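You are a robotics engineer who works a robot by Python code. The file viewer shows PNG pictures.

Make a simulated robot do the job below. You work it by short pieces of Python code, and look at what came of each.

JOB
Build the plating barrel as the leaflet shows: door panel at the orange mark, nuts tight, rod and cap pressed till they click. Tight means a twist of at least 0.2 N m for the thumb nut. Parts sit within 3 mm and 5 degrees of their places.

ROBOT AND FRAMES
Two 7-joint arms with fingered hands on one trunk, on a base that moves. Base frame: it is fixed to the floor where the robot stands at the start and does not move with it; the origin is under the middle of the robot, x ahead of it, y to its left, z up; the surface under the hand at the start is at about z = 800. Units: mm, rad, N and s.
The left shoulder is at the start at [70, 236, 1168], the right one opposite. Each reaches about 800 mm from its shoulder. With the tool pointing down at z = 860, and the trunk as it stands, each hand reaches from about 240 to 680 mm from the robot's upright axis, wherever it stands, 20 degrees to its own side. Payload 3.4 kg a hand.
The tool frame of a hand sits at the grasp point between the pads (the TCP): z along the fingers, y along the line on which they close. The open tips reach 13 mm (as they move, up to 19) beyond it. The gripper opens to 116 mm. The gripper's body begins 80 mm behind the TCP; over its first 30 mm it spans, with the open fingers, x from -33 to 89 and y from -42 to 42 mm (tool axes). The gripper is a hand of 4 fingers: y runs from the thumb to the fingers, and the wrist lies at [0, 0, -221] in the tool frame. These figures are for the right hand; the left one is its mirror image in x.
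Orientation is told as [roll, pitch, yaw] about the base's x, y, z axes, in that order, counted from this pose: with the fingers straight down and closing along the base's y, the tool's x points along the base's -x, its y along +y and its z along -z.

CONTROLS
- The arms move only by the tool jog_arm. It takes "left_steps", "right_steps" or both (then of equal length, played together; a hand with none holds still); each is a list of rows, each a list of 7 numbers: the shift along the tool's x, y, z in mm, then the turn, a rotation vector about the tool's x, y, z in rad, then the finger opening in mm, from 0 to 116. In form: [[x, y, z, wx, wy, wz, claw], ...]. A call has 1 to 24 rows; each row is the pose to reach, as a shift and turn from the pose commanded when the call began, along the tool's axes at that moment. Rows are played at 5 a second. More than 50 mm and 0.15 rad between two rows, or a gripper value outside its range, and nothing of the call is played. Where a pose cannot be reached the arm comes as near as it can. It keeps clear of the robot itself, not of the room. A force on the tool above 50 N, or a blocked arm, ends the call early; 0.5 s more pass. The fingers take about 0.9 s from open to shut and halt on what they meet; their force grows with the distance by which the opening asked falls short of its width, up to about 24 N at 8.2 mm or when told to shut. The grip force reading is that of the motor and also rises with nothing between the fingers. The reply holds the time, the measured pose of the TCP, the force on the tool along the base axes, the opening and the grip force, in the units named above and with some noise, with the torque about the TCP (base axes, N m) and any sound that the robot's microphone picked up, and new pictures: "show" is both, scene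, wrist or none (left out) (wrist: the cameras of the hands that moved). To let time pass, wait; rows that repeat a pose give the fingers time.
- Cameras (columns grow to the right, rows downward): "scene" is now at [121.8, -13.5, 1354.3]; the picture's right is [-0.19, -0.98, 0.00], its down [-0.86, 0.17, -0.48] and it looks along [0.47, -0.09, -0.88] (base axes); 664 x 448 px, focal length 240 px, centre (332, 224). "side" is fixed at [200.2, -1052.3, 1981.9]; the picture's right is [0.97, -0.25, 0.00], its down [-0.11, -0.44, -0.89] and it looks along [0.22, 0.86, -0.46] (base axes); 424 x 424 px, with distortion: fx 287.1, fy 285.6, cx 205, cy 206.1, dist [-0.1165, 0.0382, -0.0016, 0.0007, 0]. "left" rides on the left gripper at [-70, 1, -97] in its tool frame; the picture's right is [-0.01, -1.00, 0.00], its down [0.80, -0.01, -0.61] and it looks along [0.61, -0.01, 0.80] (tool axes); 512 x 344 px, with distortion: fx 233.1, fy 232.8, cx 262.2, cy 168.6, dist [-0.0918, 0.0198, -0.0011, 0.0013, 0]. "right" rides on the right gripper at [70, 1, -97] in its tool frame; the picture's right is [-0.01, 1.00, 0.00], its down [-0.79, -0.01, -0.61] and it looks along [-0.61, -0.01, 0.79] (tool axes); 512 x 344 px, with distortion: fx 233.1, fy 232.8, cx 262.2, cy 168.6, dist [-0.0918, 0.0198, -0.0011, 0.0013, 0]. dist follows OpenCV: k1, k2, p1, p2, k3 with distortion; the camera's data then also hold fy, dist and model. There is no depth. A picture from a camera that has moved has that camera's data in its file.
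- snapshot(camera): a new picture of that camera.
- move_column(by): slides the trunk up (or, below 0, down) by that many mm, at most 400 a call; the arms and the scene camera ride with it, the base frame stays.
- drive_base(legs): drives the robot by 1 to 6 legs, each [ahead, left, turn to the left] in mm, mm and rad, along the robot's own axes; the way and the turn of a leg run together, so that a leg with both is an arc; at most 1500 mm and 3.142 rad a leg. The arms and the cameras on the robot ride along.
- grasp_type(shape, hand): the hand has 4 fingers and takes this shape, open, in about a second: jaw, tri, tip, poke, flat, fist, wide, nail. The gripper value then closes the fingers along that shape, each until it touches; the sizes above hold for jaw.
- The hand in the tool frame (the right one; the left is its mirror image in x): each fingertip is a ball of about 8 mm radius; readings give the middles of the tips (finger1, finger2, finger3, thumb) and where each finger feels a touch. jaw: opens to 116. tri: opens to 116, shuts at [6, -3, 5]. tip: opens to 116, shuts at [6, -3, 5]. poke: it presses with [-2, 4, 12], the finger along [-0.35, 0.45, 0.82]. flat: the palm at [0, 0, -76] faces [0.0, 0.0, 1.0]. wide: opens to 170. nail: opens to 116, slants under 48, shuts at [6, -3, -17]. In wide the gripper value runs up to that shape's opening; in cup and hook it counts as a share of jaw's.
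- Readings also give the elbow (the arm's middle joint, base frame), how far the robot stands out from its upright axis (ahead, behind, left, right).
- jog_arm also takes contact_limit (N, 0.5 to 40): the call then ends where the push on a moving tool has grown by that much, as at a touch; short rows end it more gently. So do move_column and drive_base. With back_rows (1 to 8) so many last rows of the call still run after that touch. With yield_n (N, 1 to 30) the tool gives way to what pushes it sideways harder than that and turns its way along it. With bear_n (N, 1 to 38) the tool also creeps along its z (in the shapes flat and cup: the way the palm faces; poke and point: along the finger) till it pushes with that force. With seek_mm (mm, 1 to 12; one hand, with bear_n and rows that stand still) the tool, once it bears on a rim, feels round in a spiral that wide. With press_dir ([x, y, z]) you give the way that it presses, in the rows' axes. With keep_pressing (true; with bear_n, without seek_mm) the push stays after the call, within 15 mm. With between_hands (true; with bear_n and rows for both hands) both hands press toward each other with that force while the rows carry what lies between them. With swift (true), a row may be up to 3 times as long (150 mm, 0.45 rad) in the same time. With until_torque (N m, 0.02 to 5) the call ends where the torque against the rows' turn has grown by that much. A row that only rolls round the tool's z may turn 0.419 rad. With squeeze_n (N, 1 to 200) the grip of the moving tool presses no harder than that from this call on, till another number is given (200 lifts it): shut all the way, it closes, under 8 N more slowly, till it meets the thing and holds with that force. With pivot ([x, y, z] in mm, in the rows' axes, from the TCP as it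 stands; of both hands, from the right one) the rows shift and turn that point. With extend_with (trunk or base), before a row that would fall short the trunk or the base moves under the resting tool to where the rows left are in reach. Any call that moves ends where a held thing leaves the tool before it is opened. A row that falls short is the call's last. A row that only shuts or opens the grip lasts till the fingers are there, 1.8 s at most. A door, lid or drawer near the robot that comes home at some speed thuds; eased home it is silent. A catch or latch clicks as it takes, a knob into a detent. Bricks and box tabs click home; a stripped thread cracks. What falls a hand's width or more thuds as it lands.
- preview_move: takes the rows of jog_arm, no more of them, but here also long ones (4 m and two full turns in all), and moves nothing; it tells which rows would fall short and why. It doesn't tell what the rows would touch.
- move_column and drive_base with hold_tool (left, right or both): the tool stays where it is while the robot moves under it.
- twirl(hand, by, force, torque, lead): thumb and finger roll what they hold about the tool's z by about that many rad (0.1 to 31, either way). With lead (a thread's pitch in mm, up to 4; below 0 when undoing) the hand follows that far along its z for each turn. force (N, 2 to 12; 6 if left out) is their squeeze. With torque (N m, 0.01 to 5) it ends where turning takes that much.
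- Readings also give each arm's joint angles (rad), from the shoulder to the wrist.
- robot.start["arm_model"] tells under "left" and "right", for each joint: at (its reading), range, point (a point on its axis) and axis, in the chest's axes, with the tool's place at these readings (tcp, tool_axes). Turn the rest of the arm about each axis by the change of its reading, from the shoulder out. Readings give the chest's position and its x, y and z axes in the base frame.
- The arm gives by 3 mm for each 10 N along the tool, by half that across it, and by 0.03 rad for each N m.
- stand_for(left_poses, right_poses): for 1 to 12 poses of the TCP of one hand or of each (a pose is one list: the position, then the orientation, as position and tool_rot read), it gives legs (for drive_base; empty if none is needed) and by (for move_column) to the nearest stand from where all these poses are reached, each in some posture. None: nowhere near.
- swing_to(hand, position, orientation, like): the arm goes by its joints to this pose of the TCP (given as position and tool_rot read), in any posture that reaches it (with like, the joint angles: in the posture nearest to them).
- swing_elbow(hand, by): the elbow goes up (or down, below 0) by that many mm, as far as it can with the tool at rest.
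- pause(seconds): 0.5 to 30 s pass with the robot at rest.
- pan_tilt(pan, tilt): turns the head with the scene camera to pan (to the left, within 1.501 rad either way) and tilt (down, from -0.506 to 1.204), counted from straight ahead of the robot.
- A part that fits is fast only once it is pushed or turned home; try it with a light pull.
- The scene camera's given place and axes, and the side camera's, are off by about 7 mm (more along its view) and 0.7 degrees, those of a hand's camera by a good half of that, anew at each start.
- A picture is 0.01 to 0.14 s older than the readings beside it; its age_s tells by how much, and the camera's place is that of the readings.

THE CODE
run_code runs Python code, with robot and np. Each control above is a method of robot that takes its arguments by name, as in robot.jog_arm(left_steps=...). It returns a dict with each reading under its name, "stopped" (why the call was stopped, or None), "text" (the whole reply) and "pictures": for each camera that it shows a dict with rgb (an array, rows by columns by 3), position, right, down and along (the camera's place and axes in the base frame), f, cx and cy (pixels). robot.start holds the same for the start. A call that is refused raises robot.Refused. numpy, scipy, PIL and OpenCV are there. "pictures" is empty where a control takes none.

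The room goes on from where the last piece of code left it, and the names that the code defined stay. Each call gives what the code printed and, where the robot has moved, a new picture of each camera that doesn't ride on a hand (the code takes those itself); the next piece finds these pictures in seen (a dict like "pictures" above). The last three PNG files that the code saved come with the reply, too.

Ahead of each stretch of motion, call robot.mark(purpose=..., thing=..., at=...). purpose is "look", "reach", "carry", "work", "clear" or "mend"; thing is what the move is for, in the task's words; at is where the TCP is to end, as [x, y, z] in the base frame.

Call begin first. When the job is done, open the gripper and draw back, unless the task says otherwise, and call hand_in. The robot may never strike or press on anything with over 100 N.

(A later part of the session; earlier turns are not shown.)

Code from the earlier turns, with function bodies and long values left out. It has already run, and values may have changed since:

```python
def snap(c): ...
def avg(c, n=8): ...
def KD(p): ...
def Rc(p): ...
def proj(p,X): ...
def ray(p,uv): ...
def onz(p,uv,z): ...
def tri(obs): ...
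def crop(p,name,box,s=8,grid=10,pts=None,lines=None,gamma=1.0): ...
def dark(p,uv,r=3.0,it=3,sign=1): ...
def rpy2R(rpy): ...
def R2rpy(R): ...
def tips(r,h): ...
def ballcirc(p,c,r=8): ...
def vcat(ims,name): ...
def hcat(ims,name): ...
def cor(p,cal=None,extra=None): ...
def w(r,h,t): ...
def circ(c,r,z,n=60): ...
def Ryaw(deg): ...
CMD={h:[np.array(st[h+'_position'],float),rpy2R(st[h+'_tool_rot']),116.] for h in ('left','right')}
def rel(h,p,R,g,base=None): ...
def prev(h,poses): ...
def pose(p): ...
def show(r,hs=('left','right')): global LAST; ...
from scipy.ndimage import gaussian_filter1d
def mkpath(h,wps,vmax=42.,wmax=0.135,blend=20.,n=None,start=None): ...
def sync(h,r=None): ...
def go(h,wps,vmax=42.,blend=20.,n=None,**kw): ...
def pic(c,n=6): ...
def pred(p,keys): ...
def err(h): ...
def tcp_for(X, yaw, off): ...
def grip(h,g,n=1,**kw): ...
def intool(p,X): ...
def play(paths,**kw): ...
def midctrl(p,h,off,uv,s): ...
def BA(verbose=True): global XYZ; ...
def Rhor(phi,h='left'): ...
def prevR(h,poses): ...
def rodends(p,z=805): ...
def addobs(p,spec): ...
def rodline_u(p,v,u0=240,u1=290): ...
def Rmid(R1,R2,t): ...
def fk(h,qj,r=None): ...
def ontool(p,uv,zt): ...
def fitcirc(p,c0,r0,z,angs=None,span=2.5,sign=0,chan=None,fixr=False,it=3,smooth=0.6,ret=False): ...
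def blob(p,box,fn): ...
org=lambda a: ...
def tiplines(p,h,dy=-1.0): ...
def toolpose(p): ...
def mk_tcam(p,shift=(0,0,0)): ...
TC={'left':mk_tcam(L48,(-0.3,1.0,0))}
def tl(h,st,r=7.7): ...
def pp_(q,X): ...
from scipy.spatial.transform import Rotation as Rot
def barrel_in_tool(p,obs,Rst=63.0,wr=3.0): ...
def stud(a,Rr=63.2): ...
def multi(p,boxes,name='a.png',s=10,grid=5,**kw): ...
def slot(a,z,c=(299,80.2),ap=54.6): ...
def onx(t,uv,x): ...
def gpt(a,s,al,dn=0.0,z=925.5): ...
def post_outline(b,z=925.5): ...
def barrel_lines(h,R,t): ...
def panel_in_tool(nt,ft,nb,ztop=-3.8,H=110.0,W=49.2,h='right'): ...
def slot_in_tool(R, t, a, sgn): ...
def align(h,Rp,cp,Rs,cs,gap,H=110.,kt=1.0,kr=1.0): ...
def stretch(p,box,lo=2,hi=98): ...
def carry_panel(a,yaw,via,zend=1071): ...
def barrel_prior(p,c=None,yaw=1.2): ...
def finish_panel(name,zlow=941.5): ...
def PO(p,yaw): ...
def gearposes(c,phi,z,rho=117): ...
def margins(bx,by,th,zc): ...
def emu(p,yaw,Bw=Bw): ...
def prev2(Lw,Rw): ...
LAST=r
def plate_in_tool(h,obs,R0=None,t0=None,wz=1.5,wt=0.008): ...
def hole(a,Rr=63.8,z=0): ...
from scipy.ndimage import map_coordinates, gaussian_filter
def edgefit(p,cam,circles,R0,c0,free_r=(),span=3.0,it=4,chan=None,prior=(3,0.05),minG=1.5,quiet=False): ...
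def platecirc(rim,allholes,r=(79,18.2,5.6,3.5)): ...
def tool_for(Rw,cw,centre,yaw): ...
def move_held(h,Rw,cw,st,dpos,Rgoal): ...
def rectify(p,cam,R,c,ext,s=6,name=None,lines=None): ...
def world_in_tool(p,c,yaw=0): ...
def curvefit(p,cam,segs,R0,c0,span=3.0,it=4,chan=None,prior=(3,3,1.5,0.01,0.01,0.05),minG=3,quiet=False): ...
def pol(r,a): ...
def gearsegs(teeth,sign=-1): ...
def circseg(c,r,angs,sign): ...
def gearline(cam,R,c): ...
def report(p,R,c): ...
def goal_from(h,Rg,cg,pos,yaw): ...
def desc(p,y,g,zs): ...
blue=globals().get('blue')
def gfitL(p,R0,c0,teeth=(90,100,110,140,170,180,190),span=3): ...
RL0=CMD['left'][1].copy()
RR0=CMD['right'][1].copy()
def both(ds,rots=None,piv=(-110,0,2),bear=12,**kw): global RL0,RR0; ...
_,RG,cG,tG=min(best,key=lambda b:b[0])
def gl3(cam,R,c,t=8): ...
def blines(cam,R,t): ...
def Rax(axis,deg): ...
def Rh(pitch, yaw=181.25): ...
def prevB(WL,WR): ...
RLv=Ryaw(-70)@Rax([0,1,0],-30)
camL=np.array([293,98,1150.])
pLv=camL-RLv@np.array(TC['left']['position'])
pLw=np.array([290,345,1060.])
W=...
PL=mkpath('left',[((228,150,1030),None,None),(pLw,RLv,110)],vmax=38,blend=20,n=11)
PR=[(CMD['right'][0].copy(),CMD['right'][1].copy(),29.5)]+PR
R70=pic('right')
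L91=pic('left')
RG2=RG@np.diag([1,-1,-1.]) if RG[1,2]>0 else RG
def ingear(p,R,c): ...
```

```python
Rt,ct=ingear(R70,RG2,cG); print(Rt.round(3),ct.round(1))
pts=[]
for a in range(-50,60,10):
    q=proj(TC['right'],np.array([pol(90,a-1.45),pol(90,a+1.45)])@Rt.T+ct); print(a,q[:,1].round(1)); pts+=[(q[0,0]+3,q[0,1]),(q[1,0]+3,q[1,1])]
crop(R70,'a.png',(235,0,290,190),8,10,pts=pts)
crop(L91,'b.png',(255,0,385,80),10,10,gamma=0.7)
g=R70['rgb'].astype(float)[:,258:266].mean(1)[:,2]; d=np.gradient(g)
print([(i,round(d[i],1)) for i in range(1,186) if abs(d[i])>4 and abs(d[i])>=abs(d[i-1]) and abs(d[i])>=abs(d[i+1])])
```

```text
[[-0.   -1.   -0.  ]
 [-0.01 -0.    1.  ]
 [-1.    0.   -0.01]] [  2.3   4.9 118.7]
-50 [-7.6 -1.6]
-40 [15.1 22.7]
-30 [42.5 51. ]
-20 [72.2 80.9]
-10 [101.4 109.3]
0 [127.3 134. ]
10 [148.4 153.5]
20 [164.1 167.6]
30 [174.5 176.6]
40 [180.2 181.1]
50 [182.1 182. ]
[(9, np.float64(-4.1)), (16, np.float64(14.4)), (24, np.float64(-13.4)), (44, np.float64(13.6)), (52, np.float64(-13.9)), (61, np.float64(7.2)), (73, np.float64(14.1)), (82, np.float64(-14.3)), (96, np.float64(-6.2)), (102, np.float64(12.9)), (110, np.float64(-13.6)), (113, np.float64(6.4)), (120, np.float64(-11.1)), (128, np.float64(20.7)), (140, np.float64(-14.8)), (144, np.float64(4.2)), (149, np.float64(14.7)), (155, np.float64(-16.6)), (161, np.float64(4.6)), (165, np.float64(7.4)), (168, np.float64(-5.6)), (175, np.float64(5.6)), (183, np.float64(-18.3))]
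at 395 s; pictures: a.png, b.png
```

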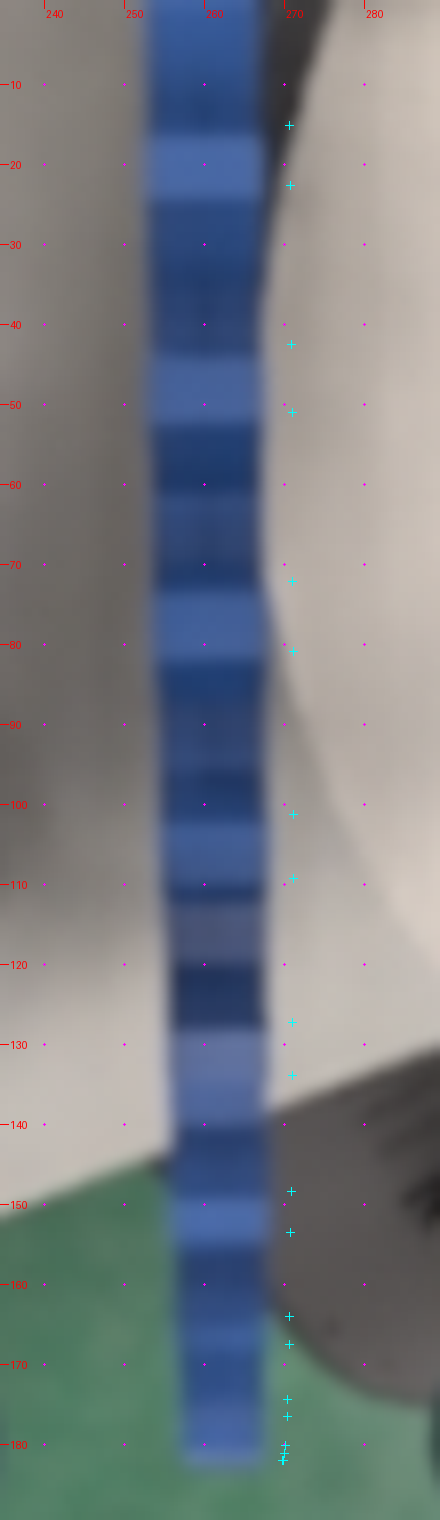

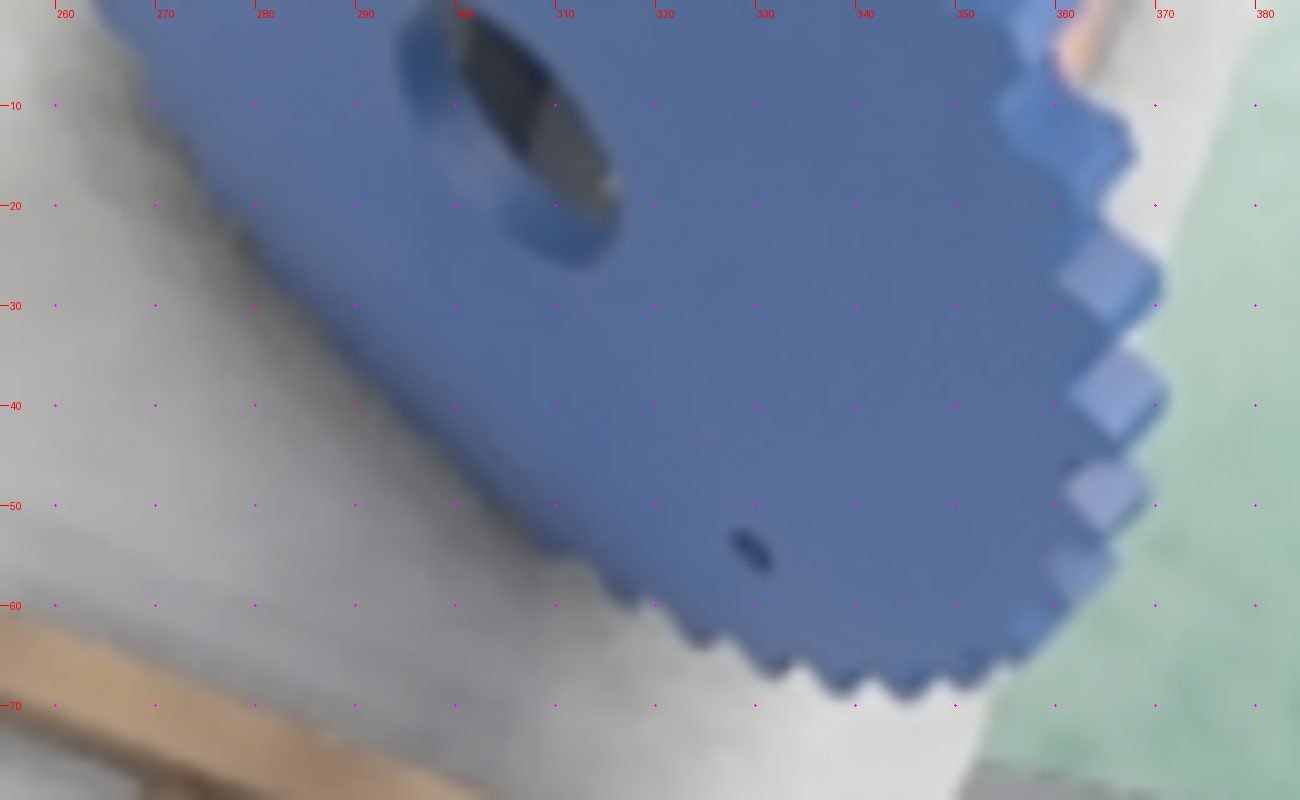

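```python
p1=CMD['right'][0]+CMD['right'][1]@np.array([0.6,0.0,38.5])
r=go('right',[(p1,None,24)],vmax=12,contact_limit=3)
R71=pic('right')
crop(R71,'a.png',(130,0,390,344),4,0,lines=gl3(TC['right'],*ingear(R71,RG2,cG)))
print(ingear(R71,RG2,cG)[1])
```

```text
t 397.6 stopped: None
  right pos [298.9, 171.0, 965.1] rpy [  0.     0.06 156.88] F [0.1, -0.4, -0.1] T [-0.02, -0.02, -0.03] w 24.1 gf 0.0 
    tips [[18.7, 20.5, 4.7], [-18.5, 19.7, 5.3], [-19.1, -19.9, 3.7], [19.0, -19.7, 5.1]] 
    q [1.484, 0.525, -1.794, 1.866, -1.728, 1.337, 0.38] elb [259.8, -124.2, 1262.3]
  cmd [299.55 169.77 964.5 ] [  0.   0. 157.] err [-0.65  1.23  0.6 ] [-0.02 -0.05 -0.12]
[ 0.19  6.2  79.66]
at 398 s; pictures: scene, side, a.png
```

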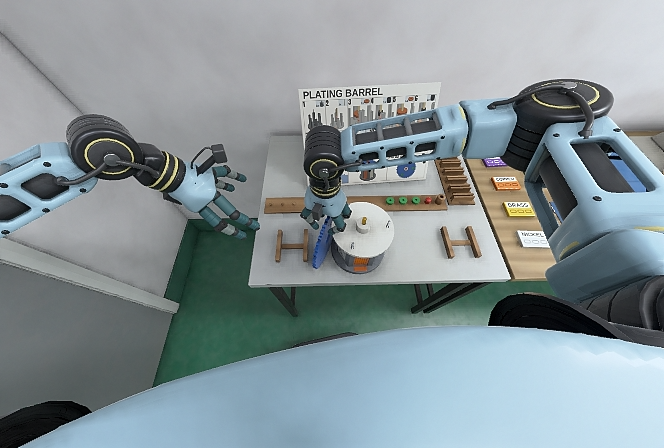

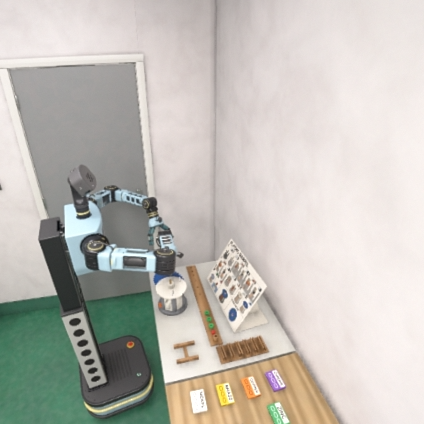

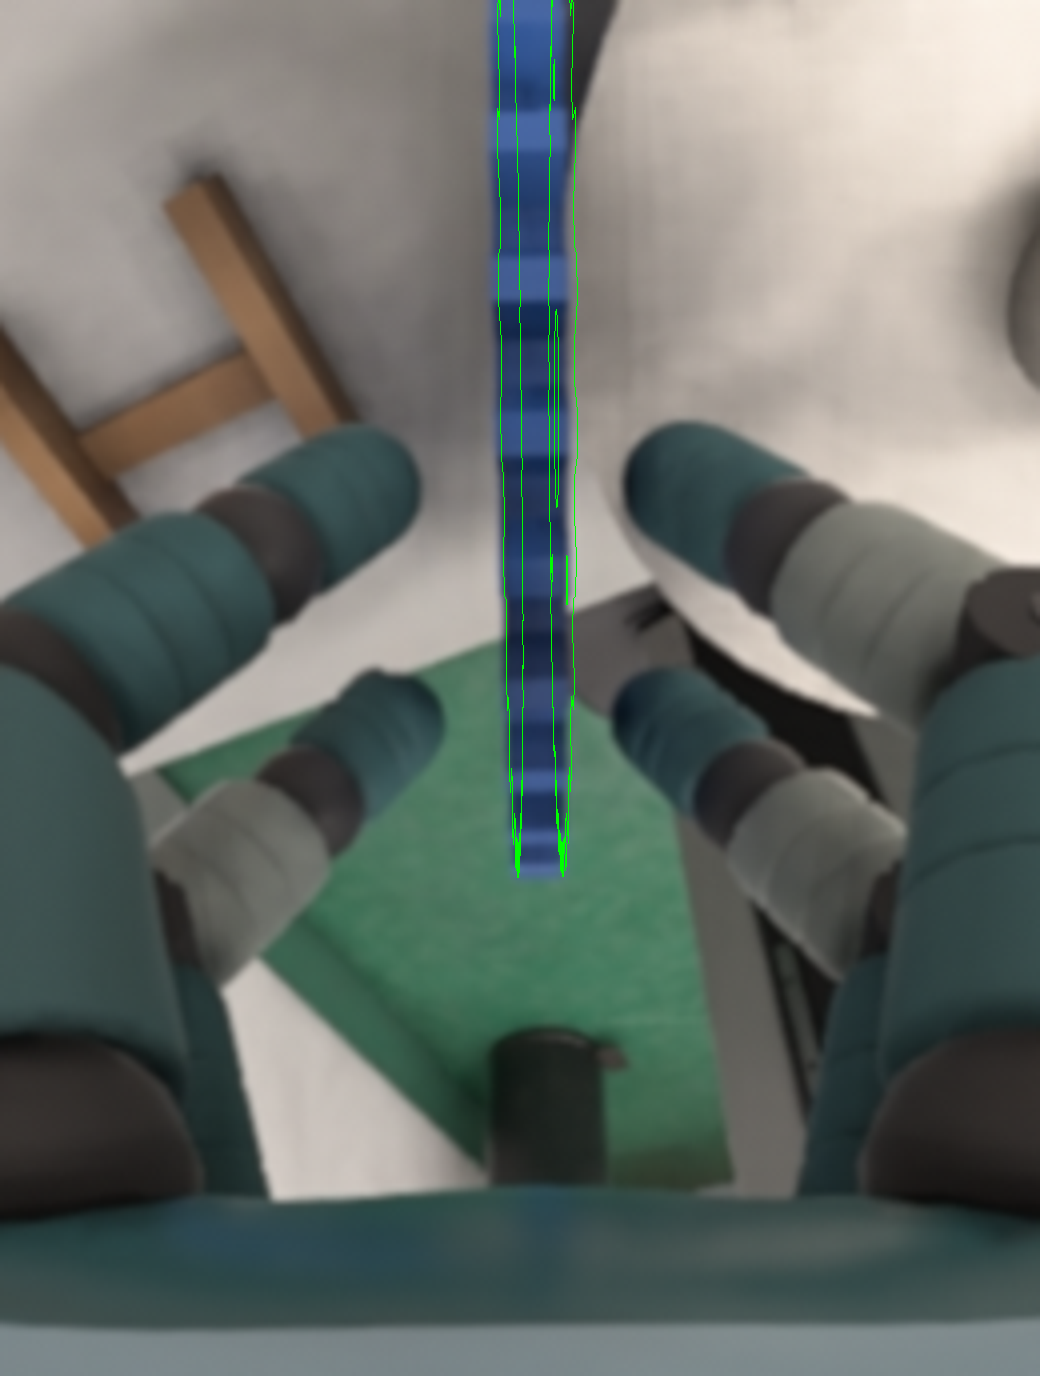

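```python
r=play({'right':[(CMD['right'][0].copy(),CMD['right'][1].copy(),g) for g in (14,6,0,0)]},squeeze_n=200)
p0=CMD['right'][0].copy()
r=go('right',[(p0+[2,5,25],None,0)],vmax=10)
R72=pic('right'); L92=pic('left')
crop(R72,'a.png',(130,0,390,344),4,0)
crop(L92,'b.png',(200,0,450,120),5,0)
```

```text
t 399.4 stopped: None
  right pos [298.7, 170.8, 964.7] rpy [  0.     0.06 156.88] F [0.4, 0.2, -0.4] T [0.01, 0.02, 0.03] w 10.8 gf 23.6 
    tips [[19.3, 8.2, 2.9], [-18.6, 8.6, 2.8], [-19.0, -8.8, 2.6], [19.8, -8.8, 3.3]] 
    q [1.482, 0.525, -1.796, 1.866, -1.728, 1.335, 0.382] elb [259.8, -124.2, 1262.3]
  + left_mean force : [0.13, 0.03, 0.06]
  + right_mean force : [0.02, 0.0, 0.02]
  + right_touch : [[18.9, 2.7, 3.0], [-18.8, 3.6, 2.8], [-19.6, -4.1, 2.4], [19.2, -5.2, 3.1]]
t 400.8 stopped: None
  right pos [299.6, 176.9, 990.6] rpy [  0.     0.06 156.88] F [-0.4, 0.3, -2.5] T [-0.01, 0.01, -0.01] w 10.8 gf 24.1 
    tips [[19.3, 8.2, 2.9], [-18.6, 8.6, 2.8], [-19.0, -8.8, 2.6], [19.8, -8.8, 3.3]] 
    q [1.52, 0.522, -1.756, 1.876, -1.681, 1.382, 0.382] elb [262.1, -122.4, 1271.3]
  + right_touch : [[18.7, 3.5, 3.4], [-18.6, 4.2, 3.0], [-19.0, -4.3, 3.8], [18.7, -4.5, 2.4]]
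  cmd [301.55 174.77 989.5 ] [  0.   0. 157.] err [-1.95  2.13  1.1 ] [-0.02 -0.05 -0.12]
at 401 s; pictures: scene, side, a.png, b.png
```

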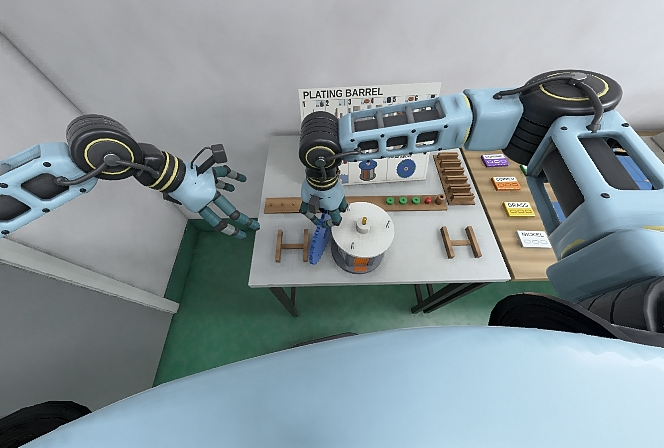

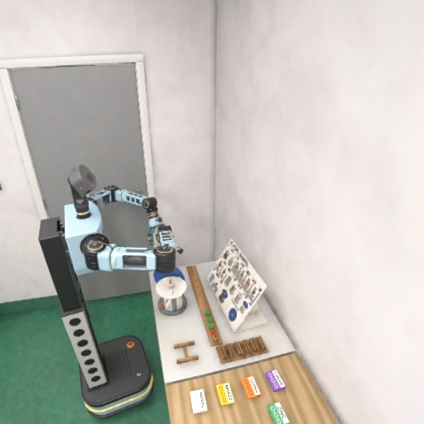

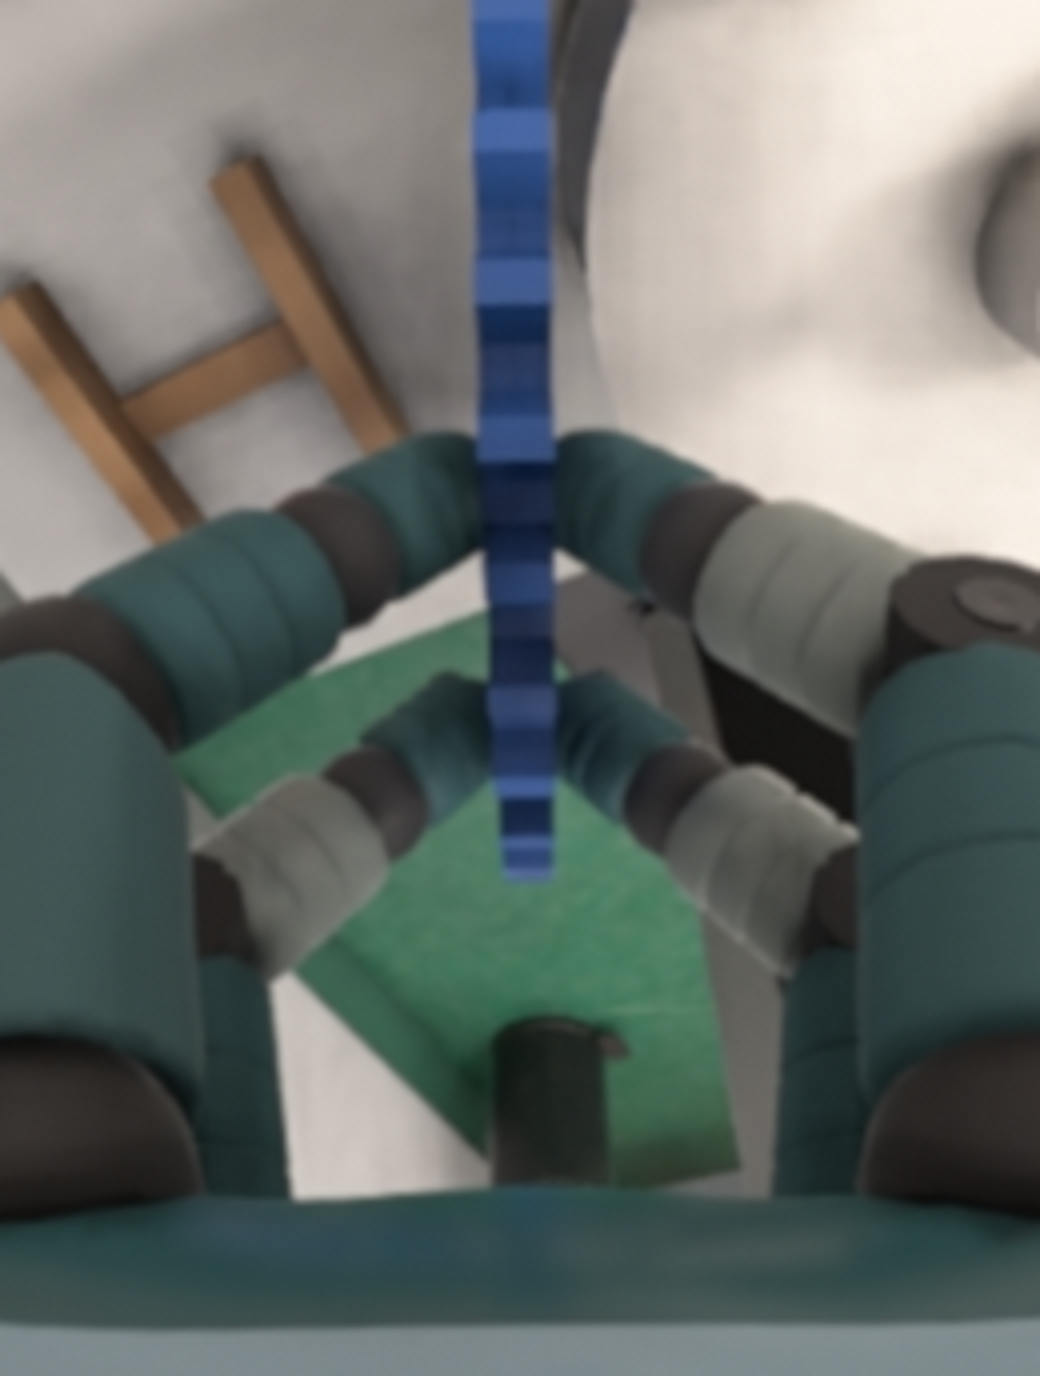

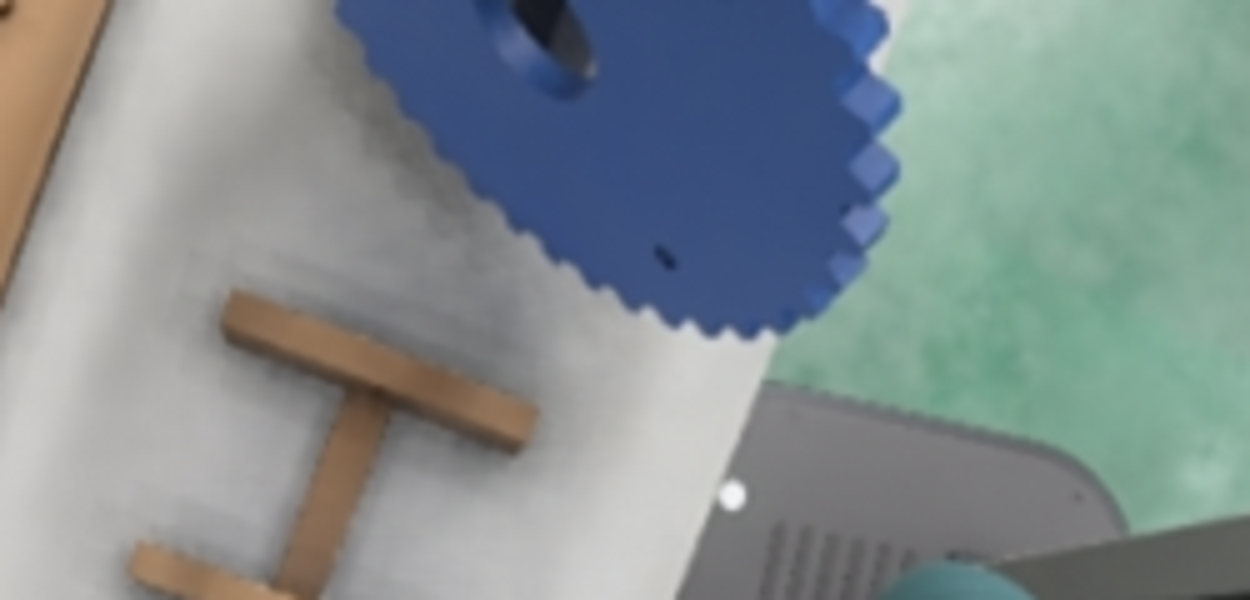

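```python
def edge_on(p,rows=None):
    """left/right borders of the edge-on gear per image row"""
    g=gaussian_filter(blue(p['rgb'].astype(float)),0.5); out=[]
    for v in rows:
        l=g[v]; u0=200+np.argmax(gaussian_filter1d(l[150:380],3)[50:]); 
        th=0.5*np.median(l[u0-3:u0+4]); a=u0
        while l[a]>th and a>0: a-=1
        b=u0
        while l[b]>th and b<511: b+=1
        out.append((v,a+(th-l[a])/(l[a+1]-l[a]),b-(th-l[b])/(l[b-1]-l[b])))
    return np.array(out)
R73h=Rh(40,170)
P=mkpath('right',[((301,176,1010),Rh(10,160),0),((300,160,1030),R73h,0)],vmax=15,wmax=0.08,blend=10)
print(len(P)); r=play({'right':P})
R73=pic('right'); L93=pic('left')
crop(R73,'a.png',(130,0,390,344),4,0)
crop(L93,'b.png',(100,0,450,200),4,0)
```

```text
11
t 404.2 stopped: None
  right pos [298.2, 162.1, 1031.2] rpy [-39.76  -0.23 169.48] F [0.7, -0.6, -0.6] T [-0.11, -0.01, 0.02] w 10.8 gf 24.1 
    tips [[19.3, 8.2, 2.9], [-18.6, 8.6, 2.8], [-19.0, -8.8, 2.6], [19.8, -8.8, 3.3]] 
    q [1.358, 1.119, -1.665, 2.257, -1.784, 0.719, -0.065] elb [176.6, -262.7, 1257.6]
  + right_touch : [[19.7, 3.5, 2.9], [-18.9, 4.4, 2.3], [-18.2, -5.2, 2.8], [18.5, -4.7, 2.2]]
at 404 s; pictures: scene, side, a.png, b.png
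```

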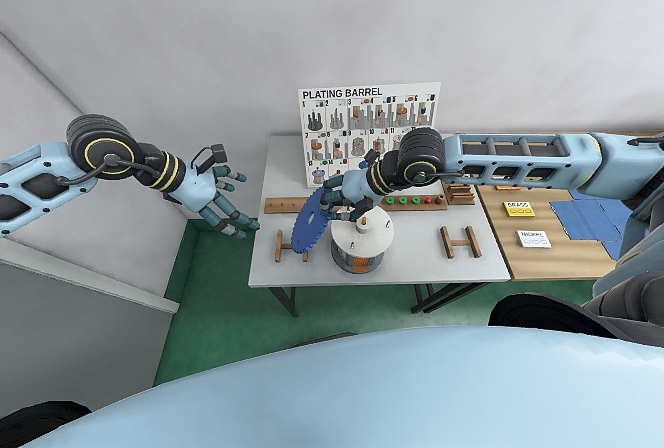

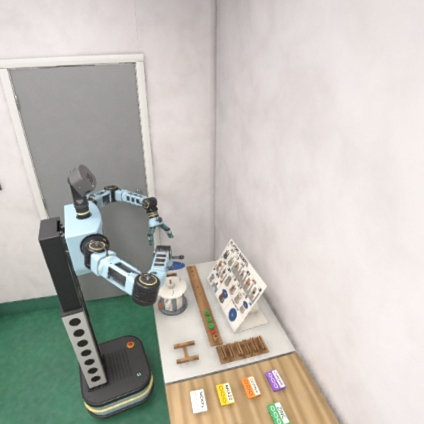

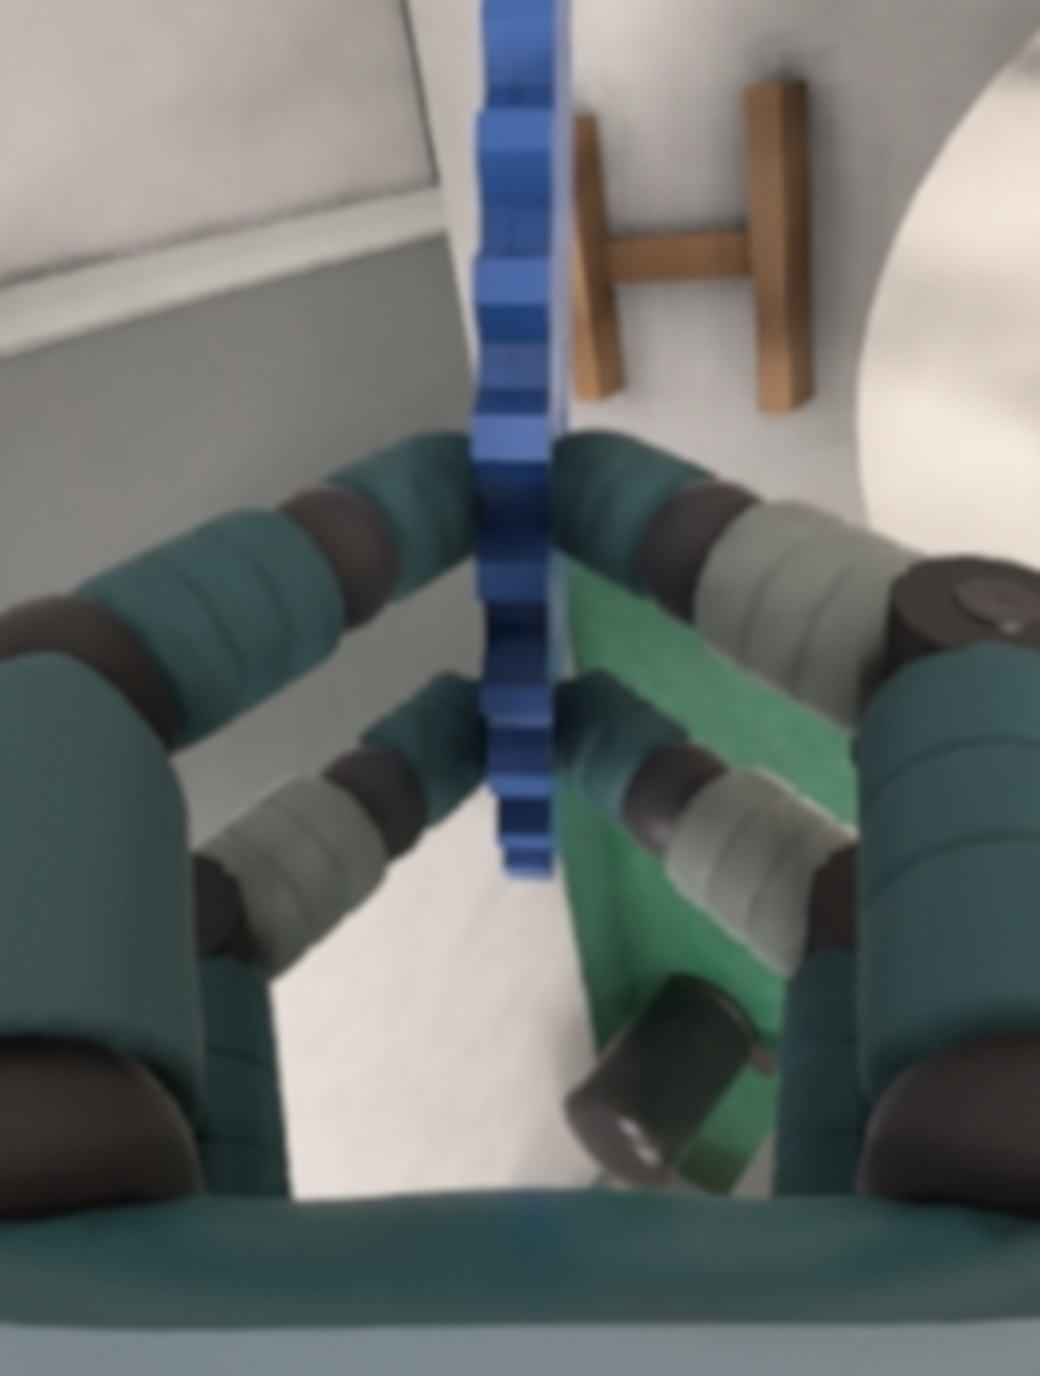

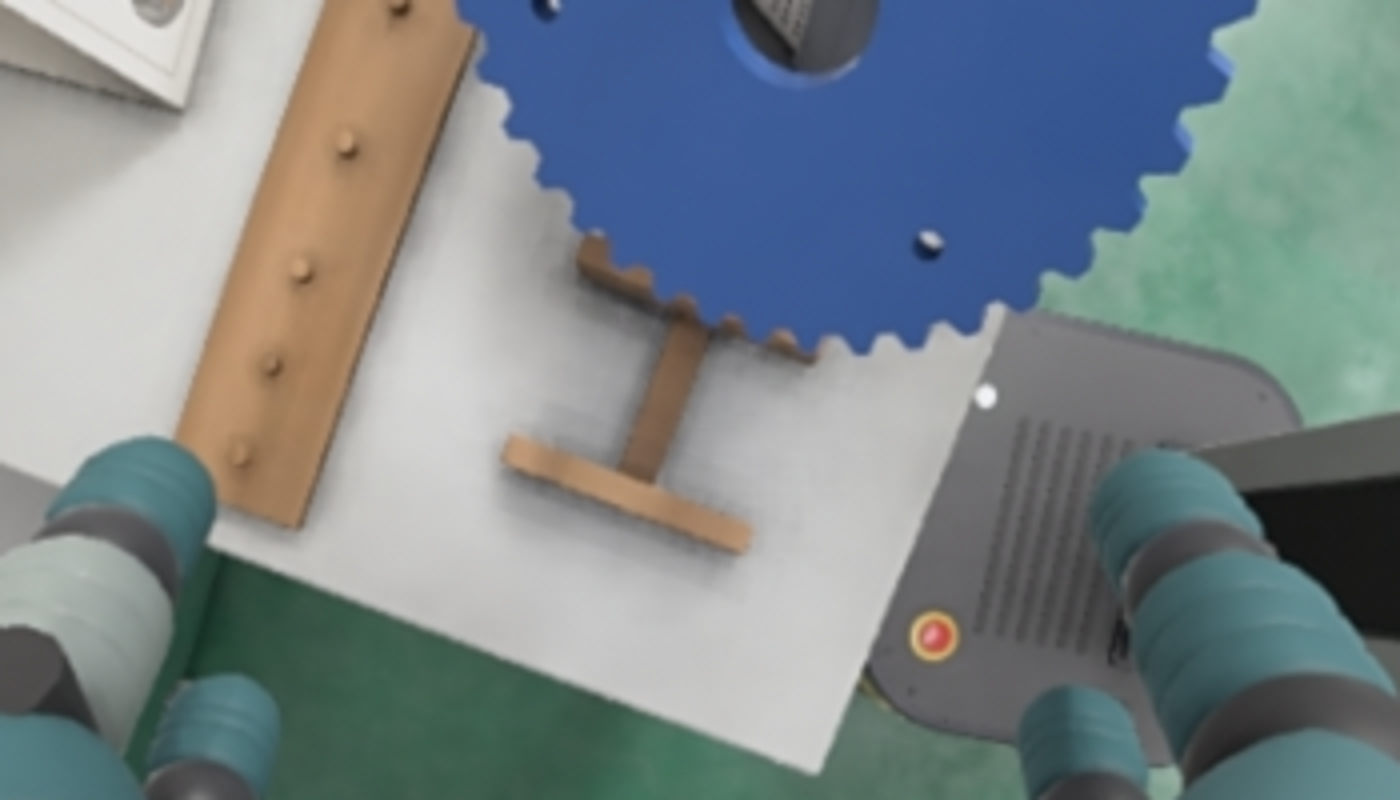

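```python
P=mkpath('right',[((300,105,1058),Rh(68,177),0),((301,45,1045),Rh(90),0),((301,-1,1022),Rh(97),0)],vmax=18,wmax=0.075,blend=20)
print(len(P))
print(robot.preview_move(right_steps=[[float(v) for v in rel('right',*x)] for x in P])['text'].split('\n')[0])
r=play({'right':P})
R74=pic('right'); L94=pic('left'); S=pic('scene')
crop(R74,'a.png',(0,0,512,344),3,0)
crop(S,'b.png',(290,150,450,300),7,0)
```

```text
17
every row is in reach
t 408.2 stopped: None
  right pos [298.5, -0.8, 1023.3] rpy [ -96.94    0.06 -179.11] F [-0.2, -0.5, -1.4] T [-0.17, 0.01, 0.0] w 10.4 gf 24.2 
    tips [[18.8, 7.6, 1.9], [-19.1, 8.7, 2.6], [-18.8, -10.0, 3.3], [18.9, -10.2, 3.1]] 
    q [0.707, 1.319, -1.524, 1.557, 0.197, 1.314, -2.45] elb [107.6, -299.7, 1216.5]
  + right_touch : [[19.2, 2.7, 2.9], [-19.6, 2.7, 2.9], [-19.1, -5.1, 2.0], [19.9, -5.9, 2.2]]
at 408 s; pictures: scene, side, a.png, b.png
```

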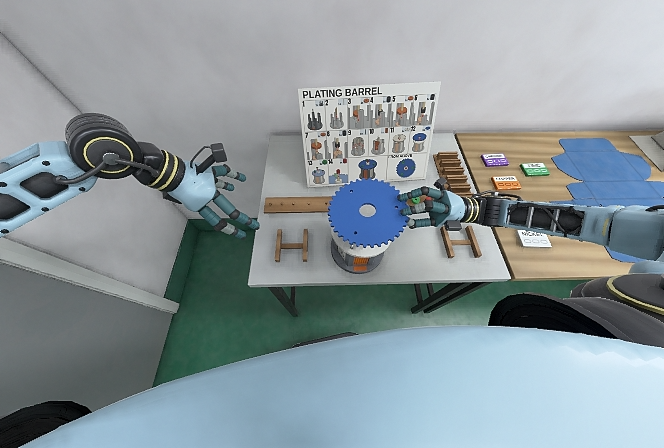

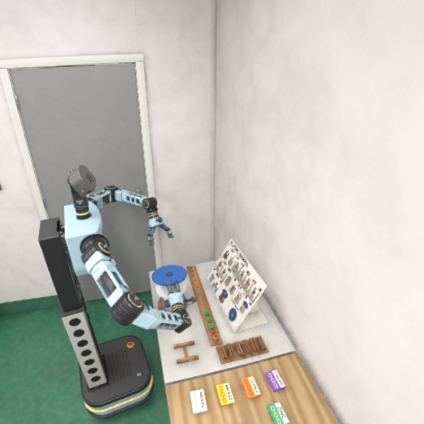

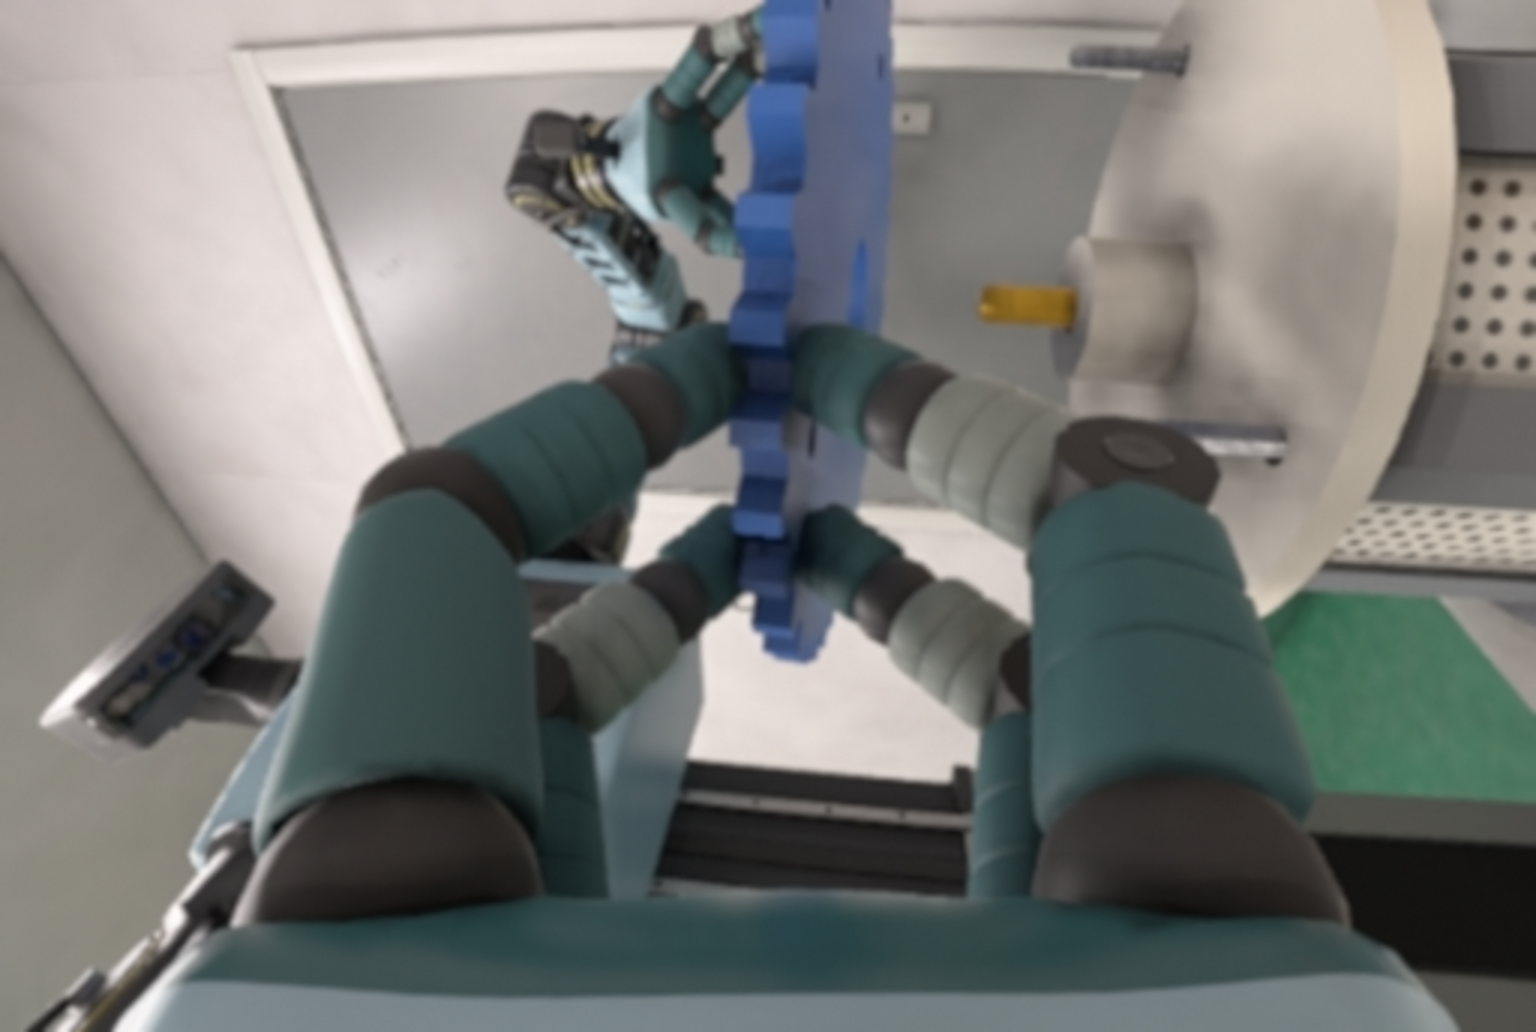

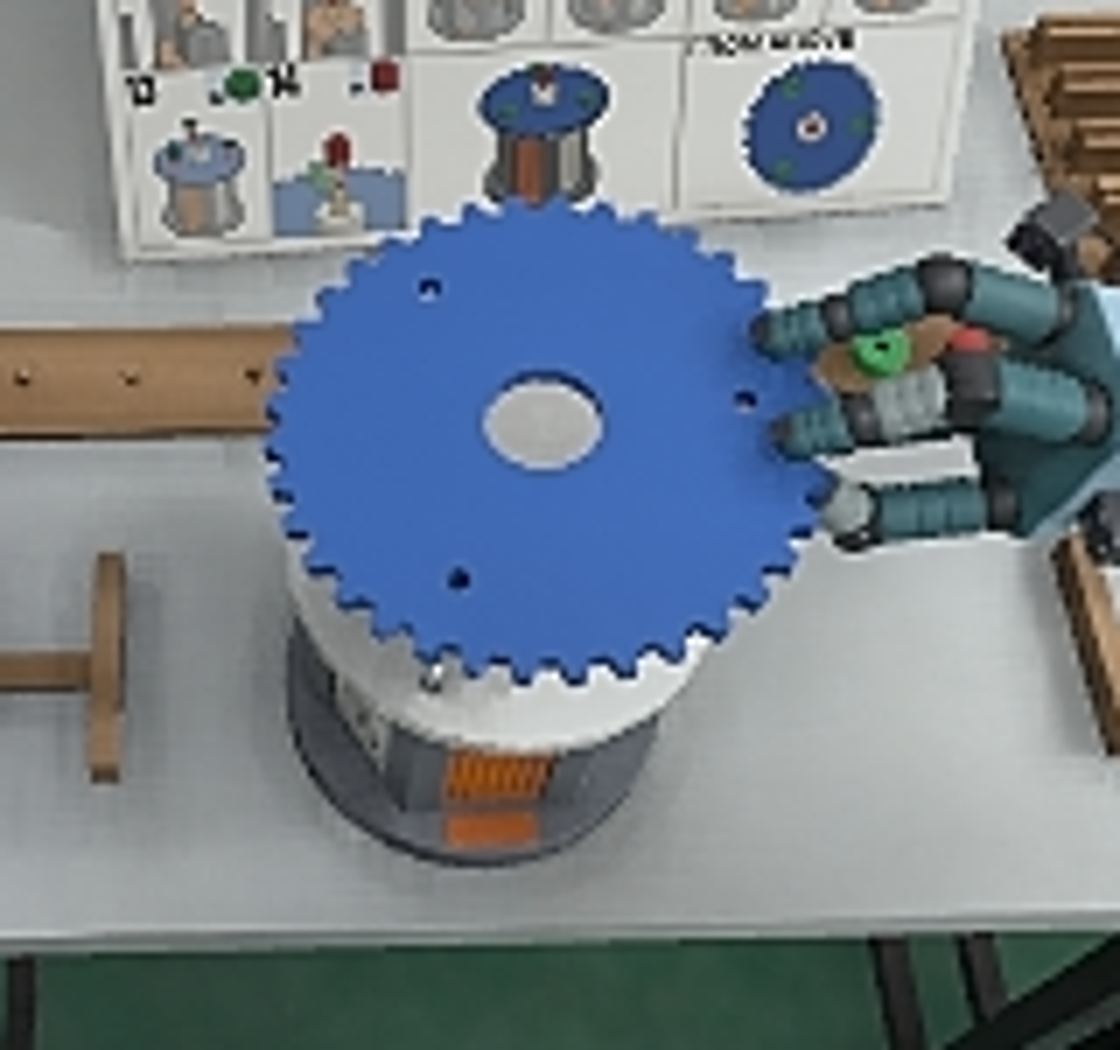

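```python
def gear_in_right(sag,c=(0,0,0),spin=0):
    # gear frame: z up (thumb side, -y tool), x toward the hand (hole C), origin at top face centre
    R0=np.array([[0,1,0],[0,0,-1],[-1,0,0]],float); R0[:,1]=np.cross(R0[:,2],R0[:,0])
    Rs=Rax([1,0,0],-sag); piv=np.array([0,-0.5,3.])
    return Rs@R0@Rax([0,0,1],spin), piv+Rs@(np.array([0,-4,77.])+np.array(c))
def gl4(cam,R,c,t=8):
    v=np.array([x for a in range(0,370,10) for x in(pol(84,a-3.5),pol(90,a-1.45),pol(90,a+1.45),pol(84,a+3.5))])
    return [proj(cam,v@R.T+c),proj(cam,(v-[0,0,t])@R.T+c)]+[proj(cam,circ(hole(a)[:2],3.5,-t)@R.T+c) for a in(0,120,240)]+[proj(cam,circ((0,0),19,-t)@R.T+c)]
Rg,cg=gear_in_right(11)
Rb,tb=world_in_tool(R74,(299.8,79,0),1.25)
crop(R74,'a.png',(230,0,320,125),10,10,gamma=0.7)
crop(R74,'b.png',(230,110,320,230),10,10,gamma=0.7)
crop(R74,'c.png',(230,0,500,230),5,10,lines=gl4(TC['right'],Rg,cg)+blines(TC['right'],Rb,tb))
```

```text
at 408 s; pictures: a.png, b.png, c.png
```

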